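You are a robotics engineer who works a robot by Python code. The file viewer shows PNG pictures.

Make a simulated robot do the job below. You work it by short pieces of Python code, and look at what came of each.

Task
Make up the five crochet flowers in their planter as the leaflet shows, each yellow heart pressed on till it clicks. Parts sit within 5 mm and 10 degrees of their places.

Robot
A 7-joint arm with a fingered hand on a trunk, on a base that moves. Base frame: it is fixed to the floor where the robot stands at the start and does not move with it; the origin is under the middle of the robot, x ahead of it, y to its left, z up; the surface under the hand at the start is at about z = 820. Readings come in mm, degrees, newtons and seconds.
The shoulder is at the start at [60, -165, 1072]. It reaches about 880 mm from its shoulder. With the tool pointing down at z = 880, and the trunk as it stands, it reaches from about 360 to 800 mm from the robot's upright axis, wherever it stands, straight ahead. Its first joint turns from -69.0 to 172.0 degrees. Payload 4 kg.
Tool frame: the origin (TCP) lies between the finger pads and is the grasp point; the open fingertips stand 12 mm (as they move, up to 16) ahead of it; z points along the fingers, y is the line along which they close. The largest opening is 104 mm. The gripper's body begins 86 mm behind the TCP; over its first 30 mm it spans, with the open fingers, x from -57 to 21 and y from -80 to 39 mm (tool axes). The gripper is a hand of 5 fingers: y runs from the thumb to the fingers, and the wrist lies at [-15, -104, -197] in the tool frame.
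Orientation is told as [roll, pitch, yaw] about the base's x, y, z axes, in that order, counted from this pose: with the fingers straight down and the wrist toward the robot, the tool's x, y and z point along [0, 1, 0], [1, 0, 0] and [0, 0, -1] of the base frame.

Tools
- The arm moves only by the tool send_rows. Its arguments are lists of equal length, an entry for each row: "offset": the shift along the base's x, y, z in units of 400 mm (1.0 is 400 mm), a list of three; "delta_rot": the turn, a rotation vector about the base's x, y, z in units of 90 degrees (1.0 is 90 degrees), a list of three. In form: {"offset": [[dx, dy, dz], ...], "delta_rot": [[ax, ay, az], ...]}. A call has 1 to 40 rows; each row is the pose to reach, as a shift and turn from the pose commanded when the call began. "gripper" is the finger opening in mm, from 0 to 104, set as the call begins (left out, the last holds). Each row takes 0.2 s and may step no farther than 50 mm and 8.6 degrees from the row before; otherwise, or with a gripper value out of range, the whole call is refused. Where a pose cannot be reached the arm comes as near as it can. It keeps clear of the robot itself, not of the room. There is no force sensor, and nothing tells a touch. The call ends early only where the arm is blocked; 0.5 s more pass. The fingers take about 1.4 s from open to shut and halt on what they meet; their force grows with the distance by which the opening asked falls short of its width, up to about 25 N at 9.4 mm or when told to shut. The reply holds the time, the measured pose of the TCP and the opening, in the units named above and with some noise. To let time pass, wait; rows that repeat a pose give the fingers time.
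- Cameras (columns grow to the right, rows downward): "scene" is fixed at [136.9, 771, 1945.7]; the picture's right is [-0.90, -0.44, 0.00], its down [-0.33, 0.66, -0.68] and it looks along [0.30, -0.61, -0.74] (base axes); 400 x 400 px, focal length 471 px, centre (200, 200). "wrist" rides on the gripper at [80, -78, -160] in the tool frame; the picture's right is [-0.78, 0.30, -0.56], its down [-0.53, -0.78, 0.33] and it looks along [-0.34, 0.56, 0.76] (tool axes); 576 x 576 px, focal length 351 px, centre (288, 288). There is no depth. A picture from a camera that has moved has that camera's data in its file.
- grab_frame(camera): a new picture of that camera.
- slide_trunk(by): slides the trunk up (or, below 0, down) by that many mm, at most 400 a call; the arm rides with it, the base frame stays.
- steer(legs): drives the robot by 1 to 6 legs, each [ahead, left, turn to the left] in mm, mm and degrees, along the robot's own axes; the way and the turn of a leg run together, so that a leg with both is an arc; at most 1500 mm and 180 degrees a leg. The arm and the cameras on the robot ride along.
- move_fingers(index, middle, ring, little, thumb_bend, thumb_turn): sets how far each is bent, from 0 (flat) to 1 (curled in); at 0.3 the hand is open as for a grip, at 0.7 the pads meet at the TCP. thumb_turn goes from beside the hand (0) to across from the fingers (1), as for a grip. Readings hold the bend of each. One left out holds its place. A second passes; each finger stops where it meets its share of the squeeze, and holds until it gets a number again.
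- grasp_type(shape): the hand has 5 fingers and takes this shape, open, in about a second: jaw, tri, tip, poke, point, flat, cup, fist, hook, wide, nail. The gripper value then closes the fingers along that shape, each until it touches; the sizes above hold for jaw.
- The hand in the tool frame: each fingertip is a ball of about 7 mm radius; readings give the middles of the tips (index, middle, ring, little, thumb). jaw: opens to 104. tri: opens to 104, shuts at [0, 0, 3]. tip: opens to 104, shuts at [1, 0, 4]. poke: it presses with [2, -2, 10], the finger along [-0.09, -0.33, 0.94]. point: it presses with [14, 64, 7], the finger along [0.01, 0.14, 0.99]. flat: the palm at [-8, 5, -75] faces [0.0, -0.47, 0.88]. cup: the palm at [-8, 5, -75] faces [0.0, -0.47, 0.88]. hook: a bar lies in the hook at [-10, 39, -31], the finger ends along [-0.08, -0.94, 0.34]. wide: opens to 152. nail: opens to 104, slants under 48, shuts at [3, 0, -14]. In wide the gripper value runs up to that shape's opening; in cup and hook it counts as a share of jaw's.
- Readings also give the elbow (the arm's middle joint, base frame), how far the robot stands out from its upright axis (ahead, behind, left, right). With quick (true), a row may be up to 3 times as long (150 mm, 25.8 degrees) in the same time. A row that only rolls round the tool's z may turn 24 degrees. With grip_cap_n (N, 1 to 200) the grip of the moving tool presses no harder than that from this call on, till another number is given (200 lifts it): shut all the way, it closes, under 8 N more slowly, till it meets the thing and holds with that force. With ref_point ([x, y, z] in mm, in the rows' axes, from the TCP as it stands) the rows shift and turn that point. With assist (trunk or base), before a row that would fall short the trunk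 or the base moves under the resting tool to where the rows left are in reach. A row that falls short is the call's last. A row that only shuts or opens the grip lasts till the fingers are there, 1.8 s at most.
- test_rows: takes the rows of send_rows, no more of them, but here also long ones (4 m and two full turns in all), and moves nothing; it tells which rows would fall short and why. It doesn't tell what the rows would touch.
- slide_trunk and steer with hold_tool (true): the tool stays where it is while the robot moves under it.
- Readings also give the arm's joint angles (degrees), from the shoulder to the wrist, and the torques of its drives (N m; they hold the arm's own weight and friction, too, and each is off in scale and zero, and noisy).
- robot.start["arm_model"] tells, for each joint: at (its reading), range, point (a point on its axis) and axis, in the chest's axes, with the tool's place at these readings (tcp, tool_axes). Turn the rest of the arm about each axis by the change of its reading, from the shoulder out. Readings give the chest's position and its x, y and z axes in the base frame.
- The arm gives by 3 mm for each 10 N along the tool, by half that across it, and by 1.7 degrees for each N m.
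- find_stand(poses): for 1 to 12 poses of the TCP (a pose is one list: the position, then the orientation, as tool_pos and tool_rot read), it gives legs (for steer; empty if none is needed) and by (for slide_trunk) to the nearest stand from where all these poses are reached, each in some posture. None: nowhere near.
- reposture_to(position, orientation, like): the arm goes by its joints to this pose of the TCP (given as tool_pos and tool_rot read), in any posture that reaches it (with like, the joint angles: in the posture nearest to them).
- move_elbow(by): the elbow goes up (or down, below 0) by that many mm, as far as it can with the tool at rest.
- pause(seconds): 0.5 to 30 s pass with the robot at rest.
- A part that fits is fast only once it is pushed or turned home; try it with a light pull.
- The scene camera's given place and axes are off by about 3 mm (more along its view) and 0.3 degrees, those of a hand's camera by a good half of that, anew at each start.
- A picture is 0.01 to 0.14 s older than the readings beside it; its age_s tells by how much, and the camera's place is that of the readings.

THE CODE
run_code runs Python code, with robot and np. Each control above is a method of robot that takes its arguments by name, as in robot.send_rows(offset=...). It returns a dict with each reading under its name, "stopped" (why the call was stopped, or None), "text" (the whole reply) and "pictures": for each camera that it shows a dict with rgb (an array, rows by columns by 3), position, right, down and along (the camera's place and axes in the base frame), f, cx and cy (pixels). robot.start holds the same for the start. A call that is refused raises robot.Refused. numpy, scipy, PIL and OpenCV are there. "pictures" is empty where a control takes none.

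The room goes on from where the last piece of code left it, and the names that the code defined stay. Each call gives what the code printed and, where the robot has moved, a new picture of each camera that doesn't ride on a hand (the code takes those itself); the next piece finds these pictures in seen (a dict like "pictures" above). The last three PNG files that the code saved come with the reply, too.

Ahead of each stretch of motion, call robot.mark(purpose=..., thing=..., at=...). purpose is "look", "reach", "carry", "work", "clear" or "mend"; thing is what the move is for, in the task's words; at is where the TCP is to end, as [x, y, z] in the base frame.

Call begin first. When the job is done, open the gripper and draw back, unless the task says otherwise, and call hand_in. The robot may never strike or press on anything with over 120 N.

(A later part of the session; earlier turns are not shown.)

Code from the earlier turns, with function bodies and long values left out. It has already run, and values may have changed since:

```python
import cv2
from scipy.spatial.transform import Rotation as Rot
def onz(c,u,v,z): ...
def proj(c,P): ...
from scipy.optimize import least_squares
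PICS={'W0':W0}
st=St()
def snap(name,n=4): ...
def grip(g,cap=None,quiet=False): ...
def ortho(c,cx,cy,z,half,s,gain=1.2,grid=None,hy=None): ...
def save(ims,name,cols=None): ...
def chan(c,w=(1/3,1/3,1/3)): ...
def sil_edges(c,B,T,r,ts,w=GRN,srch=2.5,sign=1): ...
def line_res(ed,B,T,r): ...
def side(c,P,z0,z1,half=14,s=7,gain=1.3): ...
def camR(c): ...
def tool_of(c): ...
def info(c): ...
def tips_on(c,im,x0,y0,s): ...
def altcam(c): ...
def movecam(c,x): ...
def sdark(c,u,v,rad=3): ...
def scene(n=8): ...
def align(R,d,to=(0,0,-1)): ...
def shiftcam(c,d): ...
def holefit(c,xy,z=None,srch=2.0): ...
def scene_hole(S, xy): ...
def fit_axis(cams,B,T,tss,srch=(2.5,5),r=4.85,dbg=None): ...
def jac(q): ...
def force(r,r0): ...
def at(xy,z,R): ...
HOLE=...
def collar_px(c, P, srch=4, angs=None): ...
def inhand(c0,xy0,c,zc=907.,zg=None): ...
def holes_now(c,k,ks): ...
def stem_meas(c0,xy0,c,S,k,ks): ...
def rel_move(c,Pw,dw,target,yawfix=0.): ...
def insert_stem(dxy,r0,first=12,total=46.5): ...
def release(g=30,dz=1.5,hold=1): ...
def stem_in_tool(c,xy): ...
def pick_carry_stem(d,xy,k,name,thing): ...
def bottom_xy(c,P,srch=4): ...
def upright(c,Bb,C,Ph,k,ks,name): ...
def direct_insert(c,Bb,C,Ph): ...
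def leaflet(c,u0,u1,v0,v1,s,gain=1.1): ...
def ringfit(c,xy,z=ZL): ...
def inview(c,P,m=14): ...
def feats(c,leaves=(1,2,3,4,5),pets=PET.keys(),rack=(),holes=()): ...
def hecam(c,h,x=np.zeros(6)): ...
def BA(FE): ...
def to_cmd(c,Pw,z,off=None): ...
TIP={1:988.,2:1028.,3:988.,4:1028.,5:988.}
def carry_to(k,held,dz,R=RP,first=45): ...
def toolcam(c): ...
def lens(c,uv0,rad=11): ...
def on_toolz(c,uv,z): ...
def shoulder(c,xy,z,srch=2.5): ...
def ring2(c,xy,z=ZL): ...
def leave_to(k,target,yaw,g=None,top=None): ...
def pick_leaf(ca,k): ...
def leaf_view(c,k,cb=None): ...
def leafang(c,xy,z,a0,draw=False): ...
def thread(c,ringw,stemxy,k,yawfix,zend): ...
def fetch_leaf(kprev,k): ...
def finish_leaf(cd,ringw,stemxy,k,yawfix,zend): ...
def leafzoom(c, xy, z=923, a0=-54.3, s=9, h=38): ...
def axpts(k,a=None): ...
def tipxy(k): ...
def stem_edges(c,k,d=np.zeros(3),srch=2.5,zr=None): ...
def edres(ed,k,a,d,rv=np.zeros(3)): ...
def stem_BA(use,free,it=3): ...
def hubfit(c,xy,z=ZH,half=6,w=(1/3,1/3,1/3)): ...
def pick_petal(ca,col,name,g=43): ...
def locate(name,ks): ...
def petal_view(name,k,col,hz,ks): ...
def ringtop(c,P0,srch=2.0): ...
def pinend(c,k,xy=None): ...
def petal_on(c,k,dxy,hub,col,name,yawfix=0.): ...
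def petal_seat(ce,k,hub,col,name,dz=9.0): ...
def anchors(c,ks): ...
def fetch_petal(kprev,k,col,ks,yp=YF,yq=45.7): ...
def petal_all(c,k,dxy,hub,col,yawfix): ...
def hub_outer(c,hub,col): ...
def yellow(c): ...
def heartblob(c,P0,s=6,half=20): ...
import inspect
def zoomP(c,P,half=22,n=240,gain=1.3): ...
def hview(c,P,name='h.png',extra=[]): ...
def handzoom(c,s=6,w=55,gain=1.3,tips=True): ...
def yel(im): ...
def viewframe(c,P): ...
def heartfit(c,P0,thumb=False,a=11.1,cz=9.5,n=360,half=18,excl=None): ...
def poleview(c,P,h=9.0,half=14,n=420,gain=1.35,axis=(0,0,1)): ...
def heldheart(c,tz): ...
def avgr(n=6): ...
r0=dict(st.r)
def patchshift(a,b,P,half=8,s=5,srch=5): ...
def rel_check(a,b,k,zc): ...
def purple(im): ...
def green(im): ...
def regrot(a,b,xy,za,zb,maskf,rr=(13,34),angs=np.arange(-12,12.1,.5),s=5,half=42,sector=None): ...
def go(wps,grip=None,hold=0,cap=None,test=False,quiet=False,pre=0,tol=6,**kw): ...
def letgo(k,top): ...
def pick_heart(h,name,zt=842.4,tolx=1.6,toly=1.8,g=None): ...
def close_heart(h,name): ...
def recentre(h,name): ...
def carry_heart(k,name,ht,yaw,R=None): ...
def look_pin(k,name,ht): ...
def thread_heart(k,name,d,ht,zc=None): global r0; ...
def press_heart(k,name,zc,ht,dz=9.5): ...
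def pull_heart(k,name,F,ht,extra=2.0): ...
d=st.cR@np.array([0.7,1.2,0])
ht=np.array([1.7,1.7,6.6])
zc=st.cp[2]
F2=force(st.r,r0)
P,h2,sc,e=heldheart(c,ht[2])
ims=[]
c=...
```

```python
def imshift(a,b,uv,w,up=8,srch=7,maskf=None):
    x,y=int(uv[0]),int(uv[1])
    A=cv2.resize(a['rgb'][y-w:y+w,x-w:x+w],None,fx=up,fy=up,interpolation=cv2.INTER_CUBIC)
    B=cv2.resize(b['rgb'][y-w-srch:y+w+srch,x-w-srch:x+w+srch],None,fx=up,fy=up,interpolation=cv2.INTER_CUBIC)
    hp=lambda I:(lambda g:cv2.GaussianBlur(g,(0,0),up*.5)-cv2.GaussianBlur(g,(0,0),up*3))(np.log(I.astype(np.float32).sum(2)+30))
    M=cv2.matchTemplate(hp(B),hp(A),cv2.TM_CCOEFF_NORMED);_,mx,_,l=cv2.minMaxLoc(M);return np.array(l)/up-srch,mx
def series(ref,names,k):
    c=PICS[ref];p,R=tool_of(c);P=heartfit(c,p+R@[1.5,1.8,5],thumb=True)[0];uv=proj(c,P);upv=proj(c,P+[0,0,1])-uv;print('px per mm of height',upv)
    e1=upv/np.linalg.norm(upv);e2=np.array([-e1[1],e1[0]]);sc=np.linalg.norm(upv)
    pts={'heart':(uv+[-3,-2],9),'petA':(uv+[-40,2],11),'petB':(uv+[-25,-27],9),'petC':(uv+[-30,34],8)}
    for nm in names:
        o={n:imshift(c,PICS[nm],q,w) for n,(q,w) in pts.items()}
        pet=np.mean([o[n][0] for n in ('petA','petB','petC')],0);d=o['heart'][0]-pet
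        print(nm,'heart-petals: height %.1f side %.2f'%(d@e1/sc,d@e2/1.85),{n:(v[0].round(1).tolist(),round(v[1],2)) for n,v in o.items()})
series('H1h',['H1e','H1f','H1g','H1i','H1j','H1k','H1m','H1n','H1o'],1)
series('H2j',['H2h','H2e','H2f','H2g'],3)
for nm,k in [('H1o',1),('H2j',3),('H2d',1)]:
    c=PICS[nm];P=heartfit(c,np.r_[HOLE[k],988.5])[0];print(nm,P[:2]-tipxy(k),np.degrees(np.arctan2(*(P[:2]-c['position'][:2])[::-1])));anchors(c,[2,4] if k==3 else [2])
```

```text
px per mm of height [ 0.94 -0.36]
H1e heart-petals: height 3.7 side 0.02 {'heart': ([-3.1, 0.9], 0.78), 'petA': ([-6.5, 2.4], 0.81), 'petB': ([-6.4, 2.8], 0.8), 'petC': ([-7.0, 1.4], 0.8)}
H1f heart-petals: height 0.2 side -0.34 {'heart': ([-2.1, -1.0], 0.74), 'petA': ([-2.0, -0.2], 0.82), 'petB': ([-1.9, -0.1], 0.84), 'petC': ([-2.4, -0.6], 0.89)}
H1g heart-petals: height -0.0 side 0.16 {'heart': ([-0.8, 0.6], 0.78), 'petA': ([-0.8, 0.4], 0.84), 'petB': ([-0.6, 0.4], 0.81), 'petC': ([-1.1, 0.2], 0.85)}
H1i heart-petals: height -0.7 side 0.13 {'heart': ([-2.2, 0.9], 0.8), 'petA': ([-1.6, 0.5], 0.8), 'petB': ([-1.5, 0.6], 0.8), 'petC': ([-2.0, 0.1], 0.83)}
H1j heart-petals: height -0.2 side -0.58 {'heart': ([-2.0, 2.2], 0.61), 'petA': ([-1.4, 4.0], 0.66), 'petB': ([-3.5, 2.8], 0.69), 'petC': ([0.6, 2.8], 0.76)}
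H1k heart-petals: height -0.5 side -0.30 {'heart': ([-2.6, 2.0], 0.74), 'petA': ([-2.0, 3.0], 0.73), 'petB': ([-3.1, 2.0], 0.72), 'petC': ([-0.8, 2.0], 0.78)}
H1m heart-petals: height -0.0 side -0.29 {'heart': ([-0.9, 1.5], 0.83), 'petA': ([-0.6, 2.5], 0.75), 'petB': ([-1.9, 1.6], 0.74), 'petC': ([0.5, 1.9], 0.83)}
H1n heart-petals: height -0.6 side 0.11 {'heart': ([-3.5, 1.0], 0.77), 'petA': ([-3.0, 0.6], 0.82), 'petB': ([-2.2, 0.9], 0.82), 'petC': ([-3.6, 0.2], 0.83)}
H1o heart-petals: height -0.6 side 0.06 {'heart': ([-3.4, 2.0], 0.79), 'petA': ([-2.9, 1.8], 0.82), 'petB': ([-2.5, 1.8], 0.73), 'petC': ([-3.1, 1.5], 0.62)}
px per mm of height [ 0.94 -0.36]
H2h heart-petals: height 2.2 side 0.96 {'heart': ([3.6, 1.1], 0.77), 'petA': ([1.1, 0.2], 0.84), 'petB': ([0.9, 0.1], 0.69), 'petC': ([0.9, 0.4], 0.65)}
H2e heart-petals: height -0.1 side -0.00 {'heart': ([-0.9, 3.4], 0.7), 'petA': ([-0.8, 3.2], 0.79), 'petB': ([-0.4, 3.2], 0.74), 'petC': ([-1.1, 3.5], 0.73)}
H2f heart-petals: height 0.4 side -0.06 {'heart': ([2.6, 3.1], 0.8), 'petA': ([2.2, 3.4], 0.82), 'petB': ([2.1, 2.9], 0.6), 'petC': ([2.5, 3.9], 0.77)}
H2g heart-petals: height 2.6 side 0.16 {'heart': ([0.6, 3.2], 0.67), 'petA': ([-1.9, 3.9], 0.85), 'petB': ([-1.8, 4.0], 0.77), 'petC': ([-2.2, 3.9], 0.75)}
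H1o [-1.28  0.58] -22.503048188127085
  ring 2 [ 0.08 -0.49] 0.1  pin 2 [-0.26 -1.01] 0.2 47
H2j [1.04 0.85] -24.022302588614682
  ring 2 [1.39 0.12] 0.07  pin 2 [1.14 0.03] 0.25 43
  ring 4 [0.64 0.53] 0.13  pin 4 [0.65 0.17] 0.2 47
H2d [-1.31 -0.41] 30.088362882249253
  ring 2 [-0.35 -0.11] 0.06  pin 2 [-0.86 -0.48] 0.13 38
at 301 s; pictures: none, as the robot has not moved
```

```python
def lean(a,b,k):
    """base-frame xy shift of flower k's petals against the planter and its neighbours, from picture a to b"""
    A,B=PICS[a],PICS[b];pts=[];obs=[]
    def ob(P,w=10):
        uv=proj(A,P);pr=proj(B,P)-uv
        if not(25<uv[0]<550 and 25<uv[1]<550) or np.abs(pr).max()>9: return None
        s,m=imshift(A,B,uv,w,up=6,srch=13);return (P,uv+s,m)
    for j in HOLE:
        if j==k: continue
        v=np.r_[HOLE[j],0]-A['position'];v[2]=0;v/=np.linalg.norm(v)
        for P in [np.r_[HOLE[j],888]-v*3,np.r_[HOLE[j],TIP[j]-11]-v*19,np.r_[HOLE[j]+22*np.array([-.583,.812]),925]]:
            o=ob(P)
            if o and o[2]>.7: obs.append(o)
    def cam(x):
        d=dict(B);Q=Rot.from_rotvec(np.radians(x[3:])).as_matrix();d['position']=B['position']+x[:3]
        for n in('right','down','along'): d[n]=Q@B[n]
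        return d
    s=least_squares(lambda x:np.r_[np.concatenate([(proj(cam(x),P)-uv)/.25 for P,uv,m in obs]),x[:3]/1.5,x[3:]/.2],np.zeros(6),loss='soft_l1');B2=cam(s.x)
    v=np.r_[HOLE[k],0]-A['position'];v[2]=0;v/=np.linalg.norm(v);w=np.array([-v[1],v[0],0]);out={}
    for n,P in {'pet':np.r_[HOLE[k],TIP[k]-11]-v*20,'pet2':np.r_[HOLE[k],TIP[k]-11]-v*7+w*19,'leaf':np.r_[HOLE[k]+22*np.array([-.583,.812]),925]}.items():
        o=ob(P)
        if o: out[n]=(onz(B2,o[1],P[2])-P)[:2].round(1).tolist()
    print(a,'->',b,len(obs),'hand moved',(tool_of(B2)[0]-tool_of(A)[0]).round(1),out)
for b in ['H2d','H2h','H2e','H2f','H2g']: lean('H2j',b,3)
for b in ['H1f','H1g','H1h','H1i','H1j']: lean('H1e',b,1)
for b in ['H1k','H1m','H1n']: lean('H1o',b,1)
```

```text
Traceback (most recent call last):
  File "code117", line 24, in <module>
    for b in ['H2d','H2h','H2e','H2f','H2g']: lean('H2j',b,3)
                                              ~~~~^^^^^^^^^^^
  File "code117", line 22, in lean
    if o: out[n]=(onz(B2,o[1],P[2])-P)[:2].round(1).tolist()
                  ~~~^^^^^^^^^^^^^^
TypeError: onz() missing 1 required positional argument: 'z'
at 301 s; pictures: none, as the robot has not moved
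```

```python
src=inspect.getsource(lean).replace('onz(B2,o[1],P[2])','onz(B2,o[1][0],o[1][1],P[2])');exec(src)
for b in ['H2d','H2h','H2e','H2f','H2g']: lean('H2j',b,3)
for b in ['H1f','H1g','H1h','H1i','H1j']: lean('H1e',b,1)
for b in ['H1k','H1m','H1n']: lean('H1o',b,1)
```

```text
H2j -> H2d 1 hand moved [ 0.5  2.3 21.8] {'leaf': [-0.5, -0.1]}
H2j -> H2h 12 hand moved [-0.1 -0.1 -1.2] {'pet': [-0.4, -0.2], 'pet2': [-0.3, -0.3], 'leaf': [-0.1, -0.2]}
H2j -> H2e 12 hand moved [0.5 2.4 0.1] {'pet': [-1.1, 1.4], 'pet2': [-1.1, 1.3], 'leaf': [-0.6, 0.8]}
H2j -> H2f 12 hand moved [ 0.9  2.4 -2.7] {'pet': [-0.8, 0.8], 'pet2': [-0.8, 0.7], 'leaf': [-0.5, 0.5]}
H2j -> H2g 12 hand moved [0.9 1.5 2.9] {'pet': [-0.2, 0.3], 'pet2': [-0.1, 0.1], 'leaf': [-0.2, 0.2]}
H1e -> H1f 4 hand moved [ 0.7 -0.2 -6.5] {'pet': [0.4, 0.2], 'pet2': [0.3, 0.2], 'leaf': [0.4, 0.3]}
H1e -> H1g 4 hand moved [ 0.6 -0.4 -7.5] {'pet': [0.3, -0.5], 'pet2': [0.2, -0.7], 'leaf': [0.1, -0.2]}
H1e -> H1h 3 hand moved [ 1.3  0.6 -8.8] {'pet': [0.9, 0.5], 'pet2': [0.6, 0.4], 'leaf': [0.3, 0.4]}
H1e -> H1i 4 hand moved [-0.2  0.2 -4.1] {'pet': [0.7, -0.3], 'pet2': [0.7, -0.1], 'leaf': [0.1, -0.3]}
H1e -> H1j 4 hand moved [ 0.6  0.5 -0.8] {'pet': [2.7, -2.2], 'pet2': [1.7, -0.6], 'leaf': [0.1, -1.7]}
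H1o -> H1k 5 hand moved [-0.4  0.1  5.6] {'pet': [2.4, -1.8], 'pet2': [2.4, -0.7], 'leaf': [1.8, -1.1]}
H1o -> H1m 5 hand moved [ 0.3  0.3 -1.9] {'pet': [0.3, -0.5], 'pet2': [-0.4, 0.3], 'leaf': [-0.4, -0.4]}
H1o -> H1n 5 hand moved [0.  0.7 0.1] {'pet': [0.4, 1.2], 'pet2': [0.5, 1.1], 'leaf': [0.4, 0.8]}
at 301 s; pictures: none, as the robot has not moved
```

```python
robot.mark(purpose='work',thing='yellow heart',at=np.r_[st.cp[:2],992].tolist())
go([(np.r_[st.cp[:2]+[0,-.5],980.5],None)],v=3.5,vend=2.5,quiet=True,tol=20,grip=4,cap=14,hold=1)
F=force(st.r,r0);c=snap('H2k');print('force',F,'w',st.r['width'],tool_of(c)[0],st.pos,st.r['fingertips'])
series('H2j',['H2k'],3);lean('H2j','H2k',3)
save([handzoom(PICS['H2f'],w=60,s=6,tips=False),handzoom(c,w=60,s=6,tips=False)],'h.png')
```

```text
force [-0.13  0.6  24.29] w 13.8 [591.96 230.08 993.42] [590.6 229.9 992.1] [[7.9, 11.0, 3.0], [-8.9, 12.6, 2.9], [-25.2, -5.3, -65.4], [-36.8, -5.2, -69.4], [0.9, -13.1, 1.9]]
px per mm of height [ 0.94 -0.36]
H2k heart-petals: height 0.4 side -0.20 {'heart': ([2.9, 2.1], 0.69), 'petA': ([2.6, 2.6], 0.78), 'petB': ([2.2, 2.1], 0.66), 'petC': ([2.9, 3.1], 0.74)}
H2j -> H2k 10 hand moved [ 2.4  2.  -2.8] {'pet': [1.1, 0.5], 'pet2': [1.1, 0.6], 'leaf': [0.7, 0.4]}
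at 302 s; pictures: scene, h.png
```

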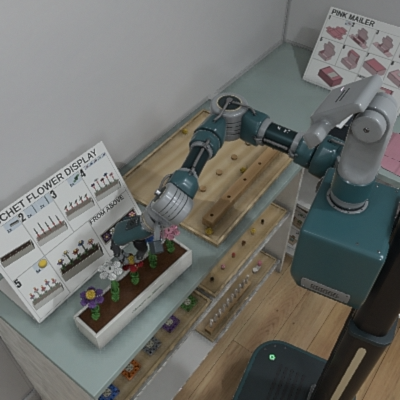

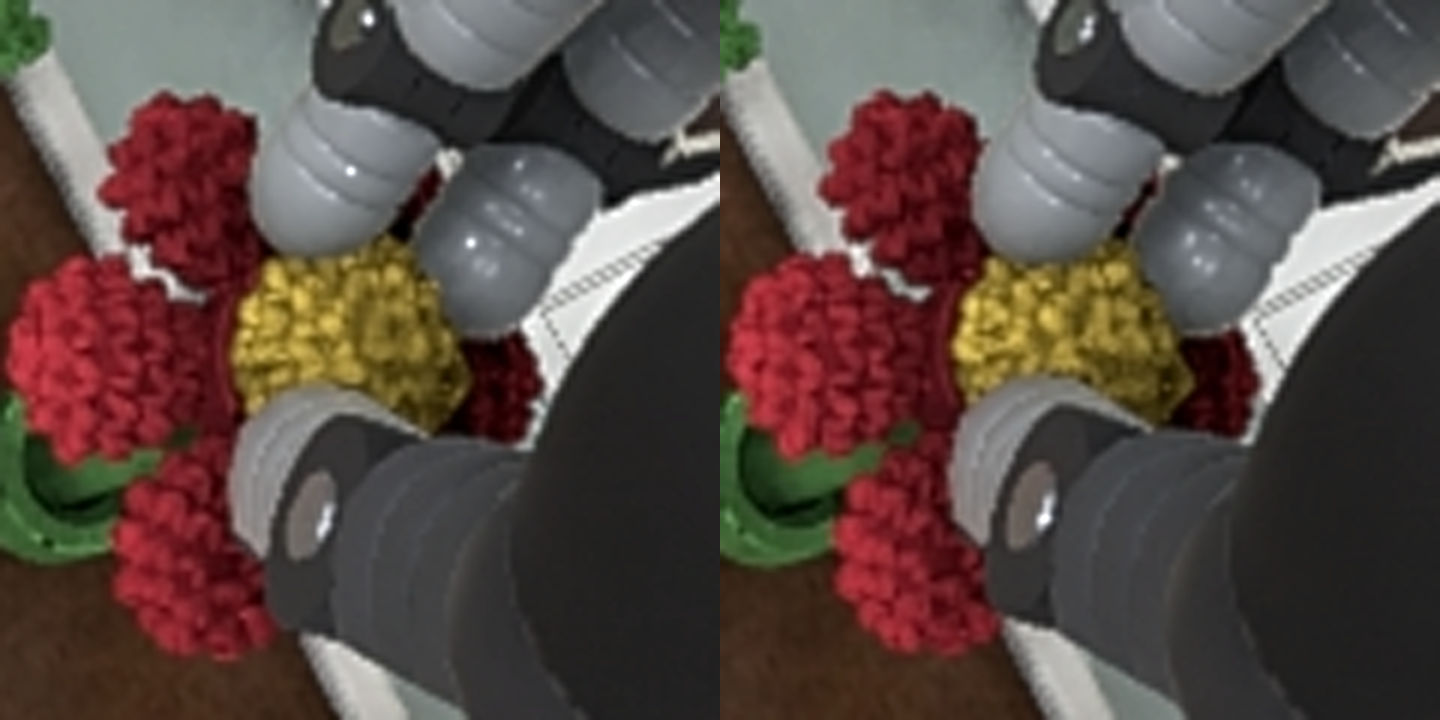

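```python
go([(np.r_[st.cp[:2],995.0],None)],v=6,vend=4,quiet=True,tol=20)
print('force',force(st.r,r0));snap('H2l')
go([(np.r_[st.cp[:2],1000.5],None)],v=2,vend=2,quiet=True,grip=6,cap=1.5,pre=2)
F=force(st.r,r0);c=snap('H2m');print('force',F,'w',st.r['width'],tool_of(c)[0],st.pos)
series('H2j',['H2l','H2m'],3);lean('H2j','H2m',3)
save([handzoom(PICS['H2l'],w=60,s=6,tips=False),handzoom(c,w=60,s=6,tips=False)],'h.png')
```

```text
force [0.36 0.36 1.88]
force [ 0.23  0.23 -0.22] w 11.7 [ 589.46  230.16 1000.38] [ 590.9  230.9 1000.1]
px per mm of height [ 0.94 -0.36]
H2l heart-petals: height 0.1 side -0.00 {'heart': ([1.4, 2.8], 0.69), 'petA': ([1.4, 2.8], 0.83), 'petB': ([1.1, 2.6], 0.7), 'petC': ([1.4, 3.0], 0.72)}
H2m heart-petals: height 3.3 side -0.40 {'heart': ([-0.5, 3.4], 0.74), 'petA': ([-3.2, 5.2], 0.84), 'petB': ([-3.0, 5.4], 0.77), 'petC': ([-3.8, 5.1], 0.81)}
H2j -> H2m 12 hand moved [1.7 1.5 3.7] {'pet': [0.0, 0.3], 'pet2': [0.0, -0.1], 'leaf': [-0.0, -0.0]}
at 305 s; pictures: scene, h.png
```

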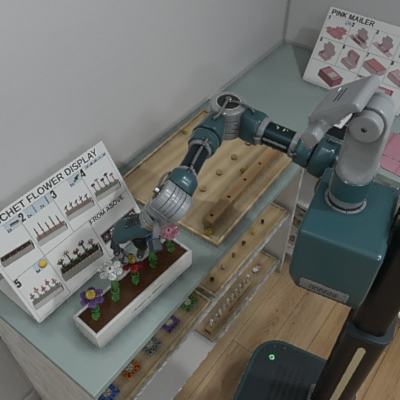

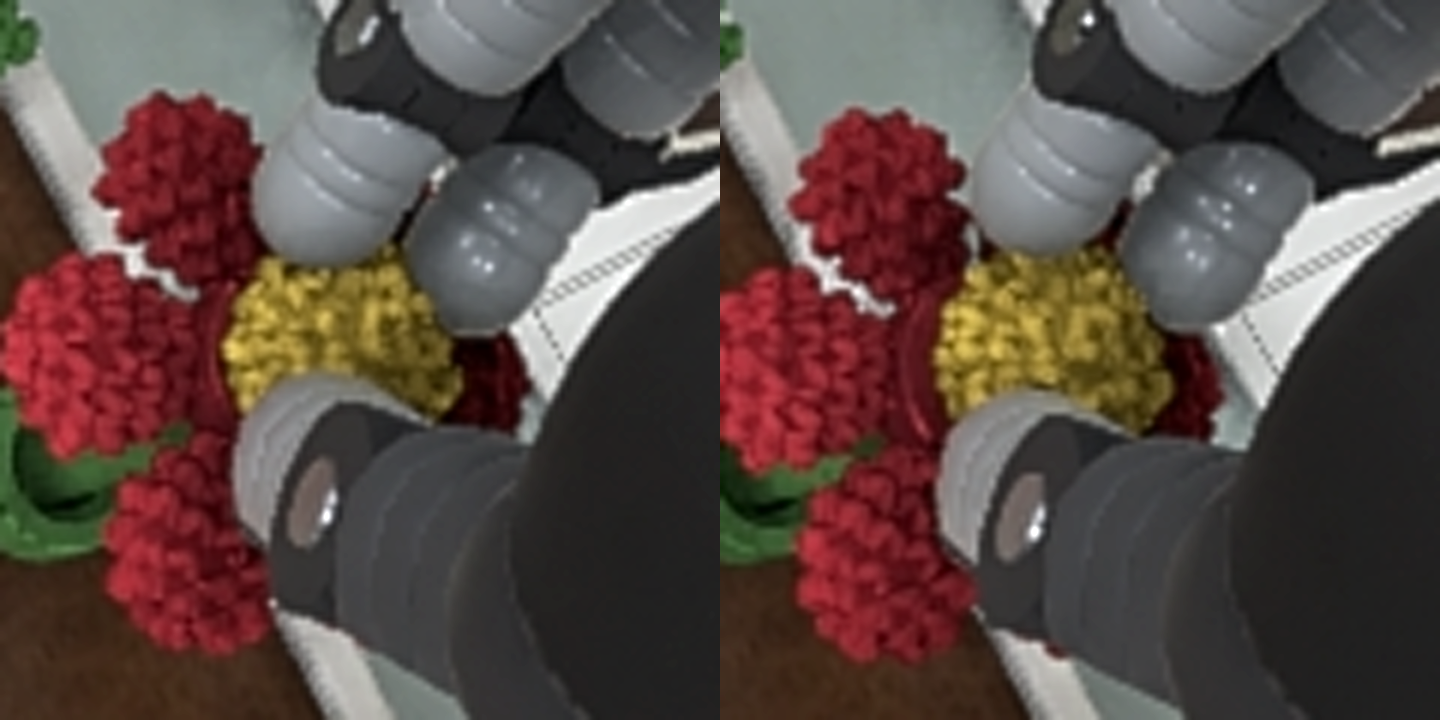

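```python
robot.mark(purpose='mend',thing='yellow heart',at=[589.6,229.0,1028])
go([(np.array([589.6,229.0,994.6]),None)],v=4,vend=3,grip=24,cap=8,quiet=True)
c=snap('H2n');p,R=tool_of(c);P,sc,e=heartfit(c,np.r_[HOLE[3],988.3],thumb=True);print('open',P,R.T@(P-p),p,st.pos);lean('H2j','H2n',3);series('H2j',['H2n'],3)
grip(8,8,quiet=True)
c=snap('H2o');print('closed',heldheart(c,5.2)[1],st.r['width']);lean('H2j','H2o',3);series('H2j',['H2o'],3)
save([handzoom(PICS['H2n'],w=60,s=6,tips=False),handzoom(c,w=60,s=6,tips=False)],'h.png')
```

```text
open [589.8 230.7 988.3] [1.22 2.38 4.42] [587.97 228.73 992.71] [588.1 229.1 992.8]
H2j -> H2n 12 hand moved [ 0.2  1.2 -3. ] {'pet': [-0.2, 0.1], 'pet2': [-0.3, -0.1], 'leaf': [-0.1, 0.0]}
px per mm of height [ 0.94 -0.36]
H2n heart-petals: height 0.5 side -0.23 {'heart': ([3.9, 0.6], 0.79), 'petA': ([3.5, 1.0], 0.82), 'petB': ([3.4, 0.9], 0.73), 'petC': ([3.8, 1.8], 0.34)}
closed [1.23 0.48 5.2 ] 14.9
H2j -> H2o 12 hand moved [-0.2  0.8 -2.7] {'pet': [-1.9, -0.2], 'pet2': [-1.7, -0.6], 'leaf': [-0.8, -0.2]}
px per mm of height [ 0.94 -0.36]
H2o heart-petals: height 0.4 side -0.18 {'heart': ([2.0, 2.4], 0.76), 'petA': ([1.8, 3.0], 0.84), 'petB': ([2.1, 2.0], 0.73), 'petC': ([1.2, 3.5], 0.72)}
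at 307 s; pictures: scene, h.png
```

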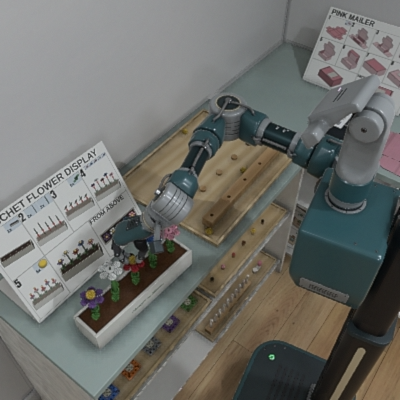

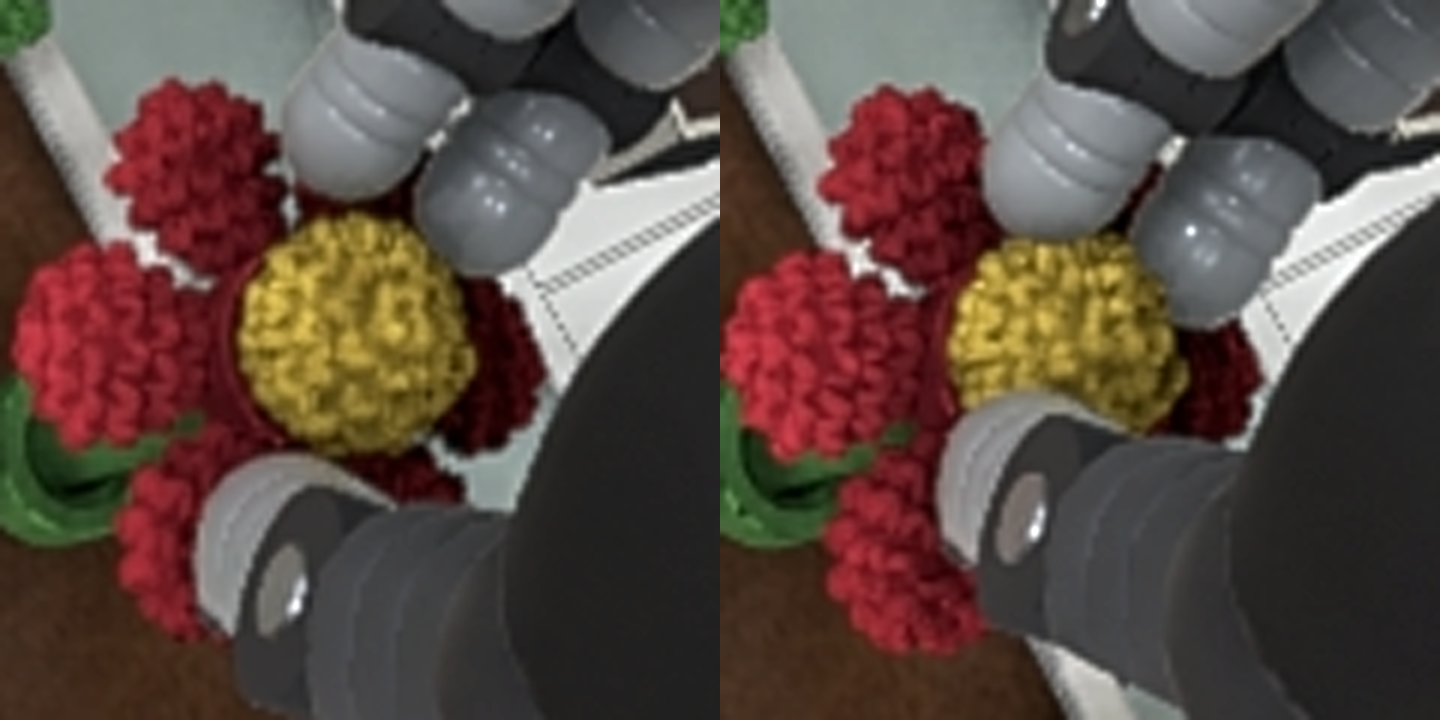

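```python
p1=st.cp+[1.6,.3,0]
go([(p1+[0,0,.5],None),(p1+[0,0,10],None),(p1+[0,0,34],None)],v=9,vend=6,blend=1,quiet=True)
ht=np.array([1.5,1.5,4.5]);P,Pp=look_pin(3,'H2',ht)
```

```text
heart [ 589.19  232.6  1023.3 ] [2.16 0.26 4.5 ] 0.9692584714911593 pin [591.83 230.56 985.7 ] 0.04911592106239082 pin-heart [ 2.64 -2.04] tool [ 589.68  230.47 1027.8 ] [ 589.   230.2 1027.2] [ 591.2  229.3 1028.6]
  ring 2 [ 1.36 -0.32] 0.05  pin 2 [ 0.73 -0.61] 0.17 36
  ring 3 [-2.42  2.24] 0.27  pin 3 [ 1.58 -0.31] 0.05 29
  ring 4 [ 0.46 -0.08] 0.11  pin 4 [ 0.34 -0.15] 0.16 41
at 309 s; pictures: scene, h.png
```

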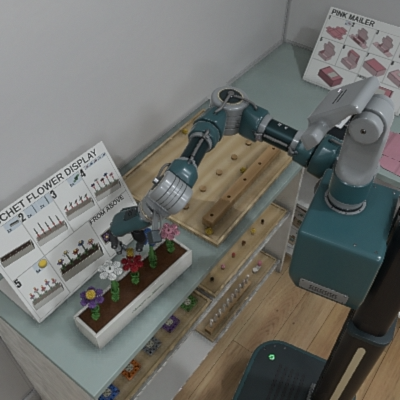

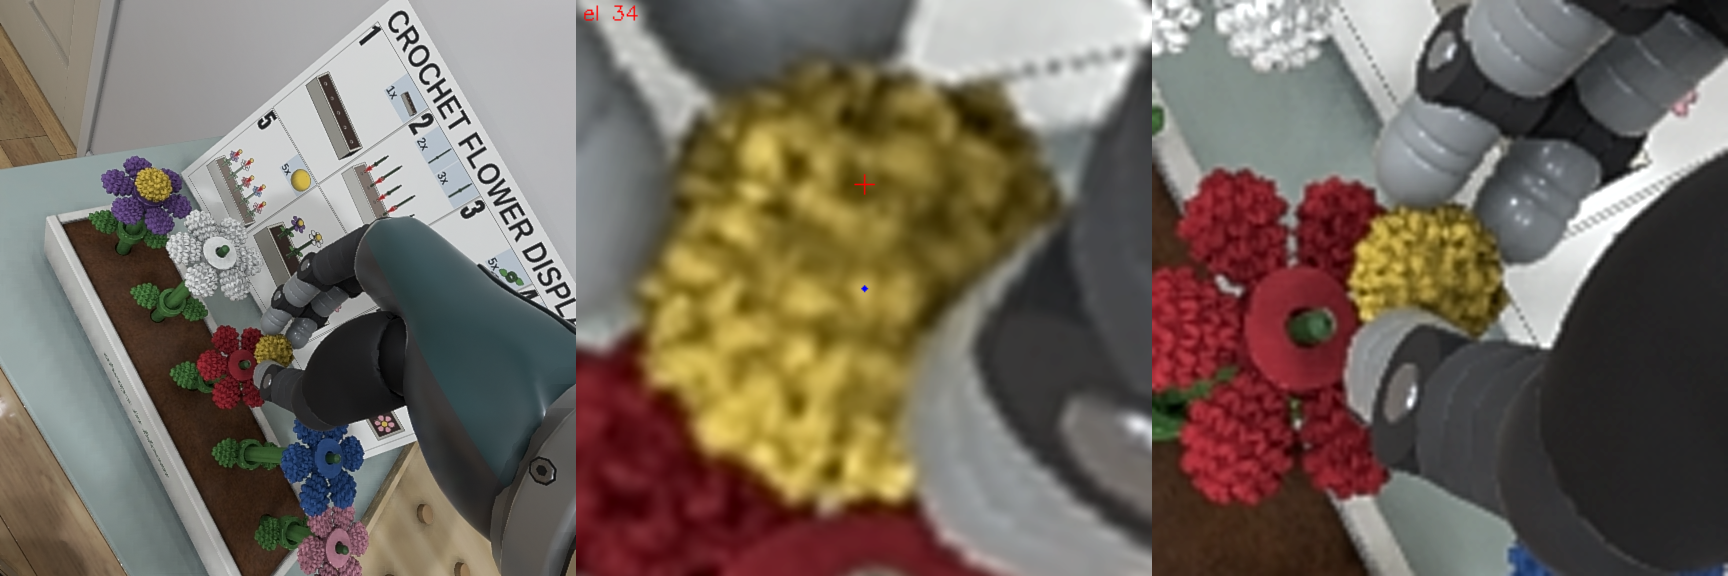

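```python
c=snap('H2p',8)
ims=[]
for k in [2,3,4,5]:
    im=side(c,HOLE[k],TIP[k]-28,TIP[k]+12,half=16,s=10);cv2.putText(im,'%d'%k,(60,16),0,.6,(255,255,0),2);ims.append(im)
save(ims,'h2.png')
c2=PICS['now0'];a=cv2.resize(c2['rgb'][130:260,270:400],None,fx=7,fy=7,interpolation=cv2.INTER_CUBIC);a=np.rot90(a,1).copy()
b=cv2.resize(c['rgb'][110:240,190:320],None,fx=7,fy=7,interpolation=cv2.INTER_CUBIC);b=np.rot90(b,1).copy()
save([a,b],'h.png')
```

```text
at 309 s; pictures: h2.png, h.png
```

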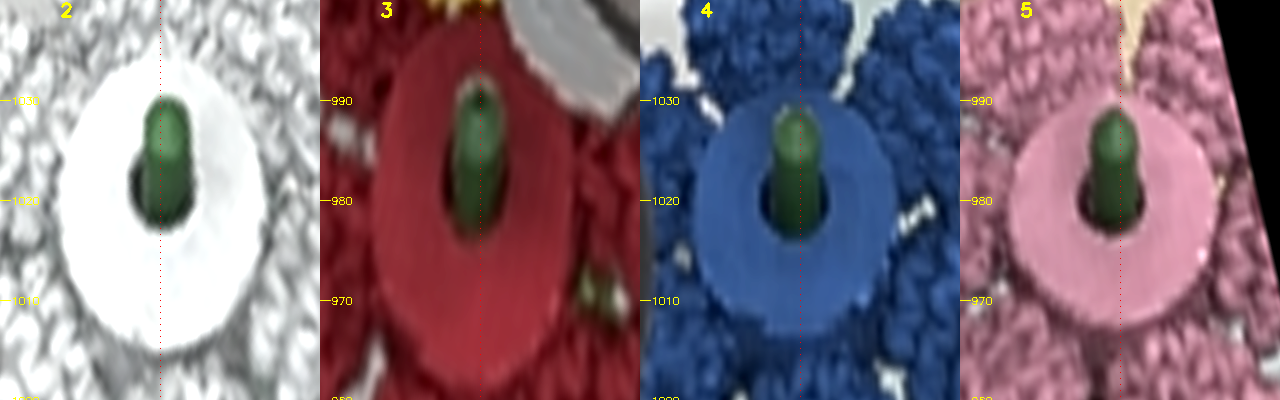

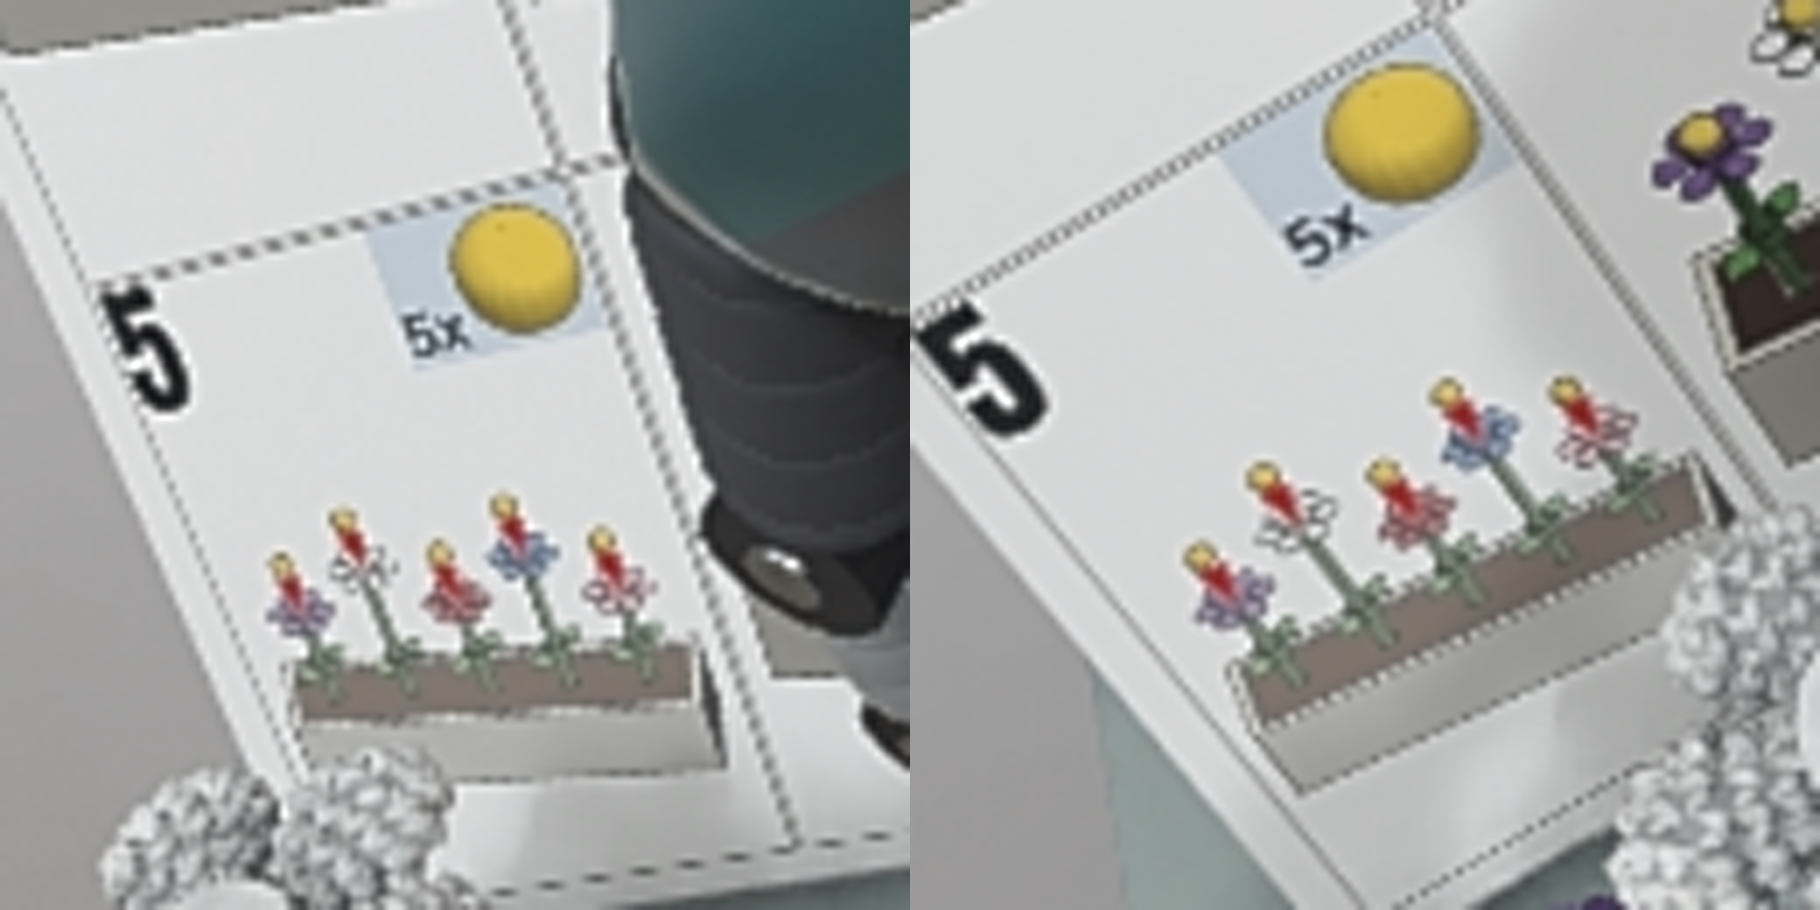

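```python
def staticfit(A,B,k):
    obs=[]
    for j in HOLE:
        if j==k: continue
        v=np.r_[HOLE[j],0]-A['position'];v[2]=0;v/=np.linalg.norm(v)
        for P in [np.r_[HOLE[j],888]-v*3,np.r_[HOLE[j],TIP[j]-11]-v*19,np.r_[HOLE[j]+22*np.array([-.583,.812]),925]]:
            obs.append(P)
    return obs
def pin_offset(c,k,tz,Ppin,cref):
    """heart minus pin in picture c; the pin (hidden now) is carried over from picture cref by way of the other pins"""
    js=[j for j in (k-1,k+1) if j in HOLE and inview(c,np.r_[HOLE[j],TIP[j]],10) and j not in DONE]
    d=[(pinend(c,j)[0]-pinend(cref,j)[0])[:2] for j in js]
    d+=[(ringtop(c,np.r_[HOLE[j],929.])[0]-ringtop(cref,np.r_[HOLE[j],929.])[0])[:2] for j in (k-1,k+1) if j in HOLE and inview(c,np.r_[HOLE[j],929],20)]
    print('  drift',np.round(d,1).tolist());dd=np.median(d,0)
    P,h2,sc,e=heldheart(c,tz);return Ppin[:2]+dd-P[:2],P,h2
DONE={1}
t=st.cp+[2.2,-1.8,-22.5]
go([(t,None)],v=9,vend=5,quiet=True)
c=snap('H2q');d,P,h2=pin_offset(c,3,4.5,Pp,PICS['H2d']);print('pin-heart',d,'heart',P,h2,tool_of(c)[0],st.cp)
im=ortho(c,HOLE[3][0],HOLE[3][1],979,25,10,1.5,grid=5)
save([im,handzoom(c,w=50,s=5,tips=False)],'h.png')
```

```text
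drift [[-0.8, 0.4], [-0.3, 0.7], [-1.0, 0.2], [-0.6, 0.8]]
pin-heart [-0.22  0.04] heart [ 591.35  231.07 1000.5 ] [1.76 0.29 4.5 ] [ 591.67  229.31 1004.99] [ 593.4  227.5 1006.1]
at 310 s; pictures: scene, h.png
```

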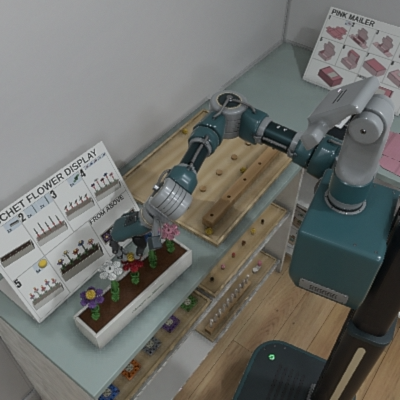

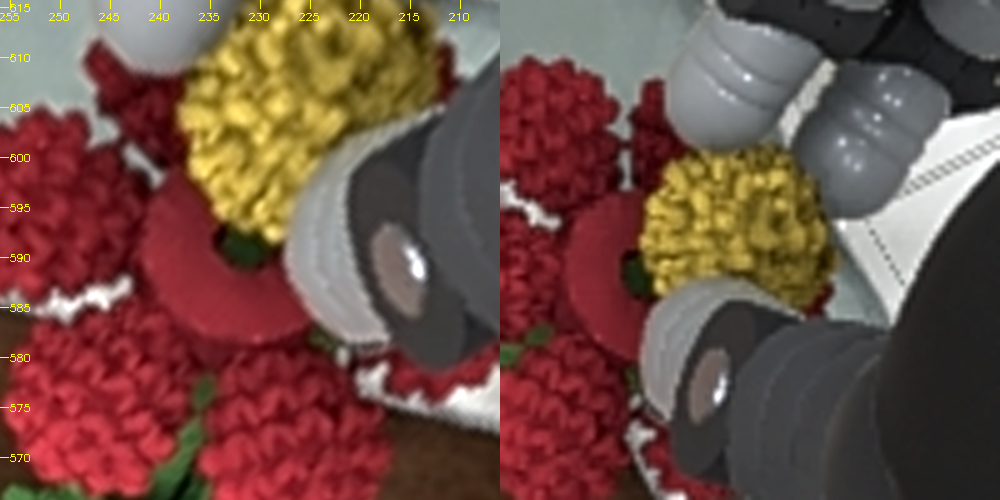

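```python
r0=dict(st.r)
go([(np.r_[st.cp[:2],993.0],None)],v=2.5,vend=2.5,quiet=True)
c=snap('H2r');print('force',force(st.r,r0),tool_of(c)[0],heldheart(c,4.5)[1]);series('H2j',['H2r'],3);lean('H2j','H2r',3)
robot.mark(purpose='work',thing='yellow heart',at=np.r_[st.cp[:2],991].tolist())
go([(np.r_[st.cp[:2],985.0],None)],v=2.5,vend=2.5,quiet=True,tol=20,hold=2)
c=snap('H2s');print('force',force(st.r,r0),tool_of(c)[0],heldheart(c,4.5)[1]);series('H2j',['H2s'],3);lean('H2j','H2s',3)
save([handzoom(PICS['H2r'],w=60,s=6,tips=False),handzoom(c,w=60,s=6,tips=False)],'h.png')
```

```text
force [-0.04  0.28  2.16] [592.17 227.31 992.99] [1.66 0.03 4.5 ]
px per mm of height [ 0.94 -0.36]
H2r heart-petals: height 1.1 side 0.65 {'heart': ([2.2, 3.0], 0.78), 'petA': ([0.9, 2.2], 0.85), 'petB': ([1.0, 1.6], 0.71), 'petC': ([0.4, 3.0], 0.77)}
H2j -> H2r 12 hand moved [ 3.5 -0.4 -2.5] {'pet': [1.7, -1.0], 'pet2': [1.8, -1.1], 'leaf': [1.3, -0.6]}
force [-0.17 -0.31 13.63] [592.62 228.87 991.03] [0.59 1.03 4.49]
px per mm of height [ 0.94 -0.36]
H2s heart-petals: height 1.7 side 0.07 {'heart': ([4.4, 2.4], 0.76), 'petA': ([2.8, 2.9], 0.79), 'petB': ([1.9, 2.0], 0.74), 'petC': ([3.5, 3.8], 0.75)}
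H2j -> H2s 11 hand moved [ 3.6  0.5 -4.5] {'pet': [1.5, -0.8], 'pet2': [1.0, -0.5], 'leaf': [0.8, -0.4]}
at 313 s; pictures: scene, h.png
```

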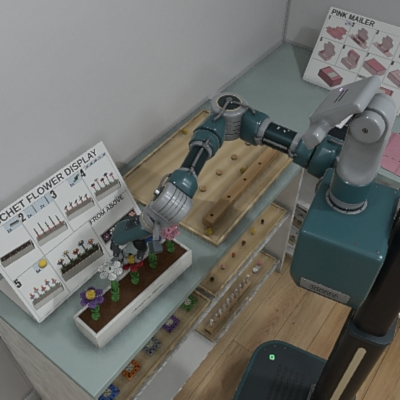

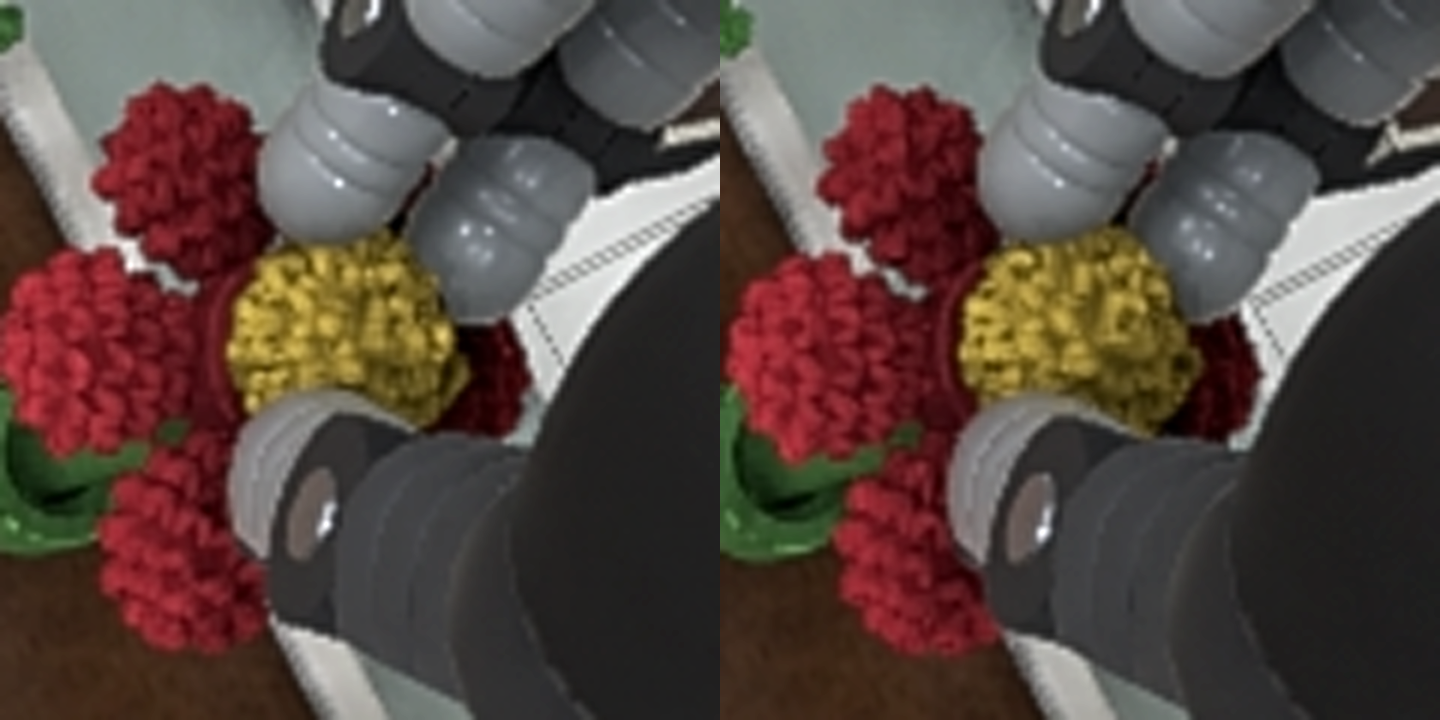

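```python
go([(np.r_[st.cp[:2]+[-.8,.4],993.0],None)],v=6,vend=4,quiet=True,tol=20)
print('force',force(st.r,r0));snap('H2t')
go([(np.r_[st.cp[:2],998.0],None)],v=2,vend=2,quiet=True,grip=8,cap=1.0,pre=2)
F=force(st.r,r0);c=snap('H2u');print('force',F,'w',st.r['width'],tool_of(c)[0],st.pos)
series('H2j',['H2t','H2u'],3);lean('H2j','H2t',3);lean('H2j','H2u',3)
save([handzoom(PICS['H2t'],w=60,s=6,tips=False),handzoom(c,w=60,s=6,tips=False)],'h.png')
```

```text
force [1.37 0.93 1.28]
force [ 0.75  0.28 -0.98] w 14.6 [592.11 227.69 996.33] [591.5 227.7 997.1]
px per mm of height [ 0.94 -0.36]
H2t heart-petals: height 1.3 side 0.42 {'heart': ([2.6, 3.0], 0.8), 'petA': ([1.1, 2.9], 0.84), 'petB': ([1.0, 2.0], 0.76), 'petC': ([1.2, 3.4], 0.74)}
H2u heart-petals: height 1.4 side 0.72 {'heart': ([0.2, 3.4], 0.85), 'petA': ([-1.4, 2.4], 0.81), 'petB': ([-0.9, 2.6], 0.72), 'petC': ([-2.2, 2.9], 0.81)}
H2j -> H2t 12 hand moved [ 3.5  1.  -2.8] {'pet': [1.4, 0.0], 'pet2': [1.4, 0.1], 'leaf': [0.9, 0.1]}
H2j -> H2u 12 hand moved [ 3.4 -0.9  0.3] {'pet': [1.7, -1.2], 'pet2': [1.9, -1.6], 'leaf': [1.3, -0.7]}
at 315 s; pictures: scene, h.png
```

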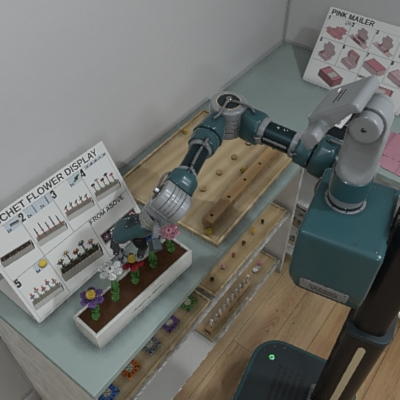

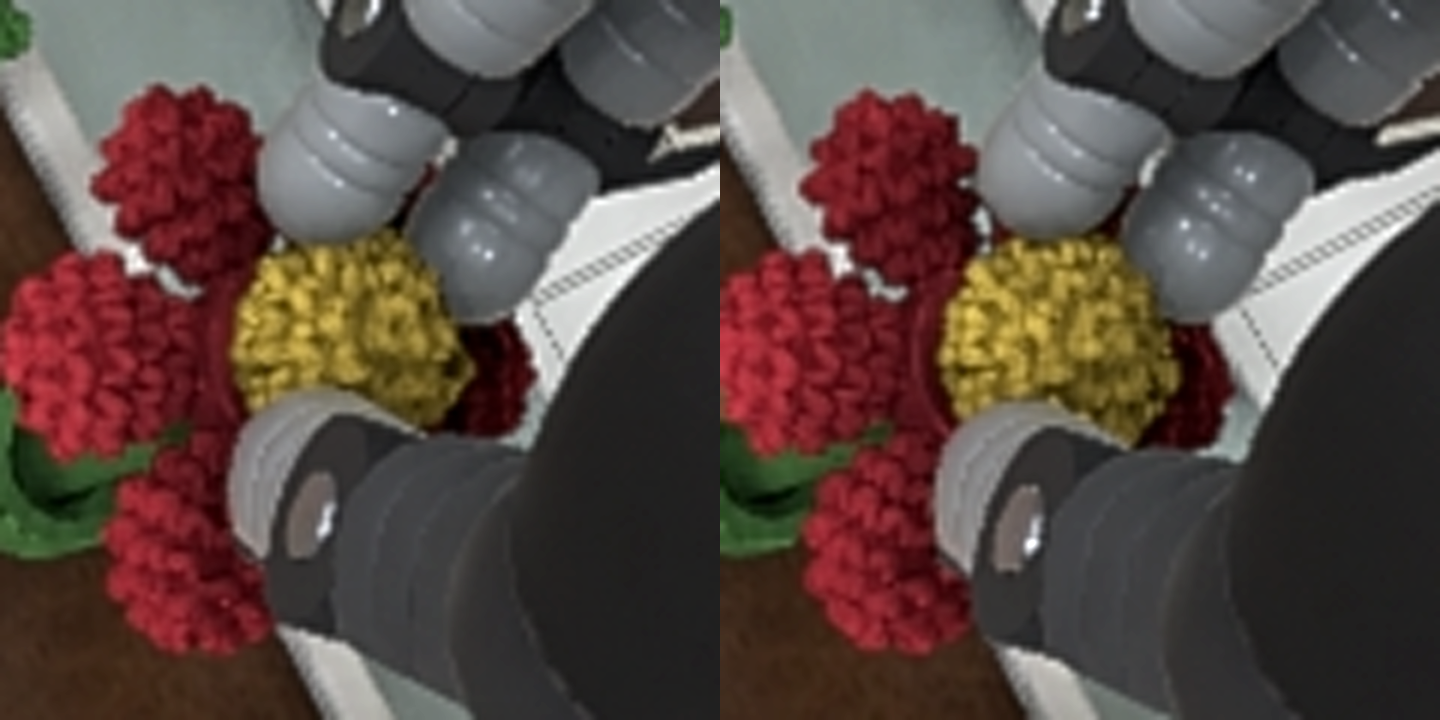

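```python
go([(np.r_[st.cp[:2]+[-1,.8],1002.0],None)],v=2,vend=2,quiet=True)
F=force(st.r,r0);c=snap('H2v');print('force',F,'w',st.r['width'],tool_of(c)[0],st.pos)
series('H2u',['H2v'],3);lean('H2j','H2v',3);lean('H2u','H2v',3)
save([handzoom(PICS['H2u'],w=60,s=6,tips=False),handzoom(c,w=60,s=6,tips=False)],'h.png')
```

```text
force [ 0.86  0.74 -1.3 ] w 14.6 [ 590.39  227.15 1001.22] [ 590.8  228.8 1000. ]
px per mm of height [ 0.95 -0.34]
H2v heart-petals: height 4.5 side -0.05 {'heart': ([-0.2, -0.1], 0.93), 'petA': ([-4.5, 1.6], 0.81), 'petB': ([-4.2, 1.9], 0.76), 'petC': ([-4.6, 1.0], 0.87)}
H2j -> H2v 10 hand moved [1.7 0.4 5.2] {'pet': [-0.3, 0.5], 'pet2': [0.0, 0.1], 'leaf': [-0.1, 0.3]}
H2u -> H2v 10 hand moved [-1.6  1.4  4.8] {'pet': [-2.0, 1.6], 'pet2': [-1.8, 1.6], 'leaf': [-1.4, 0.9]}
at 316 s; pictures: scene, h.png
```

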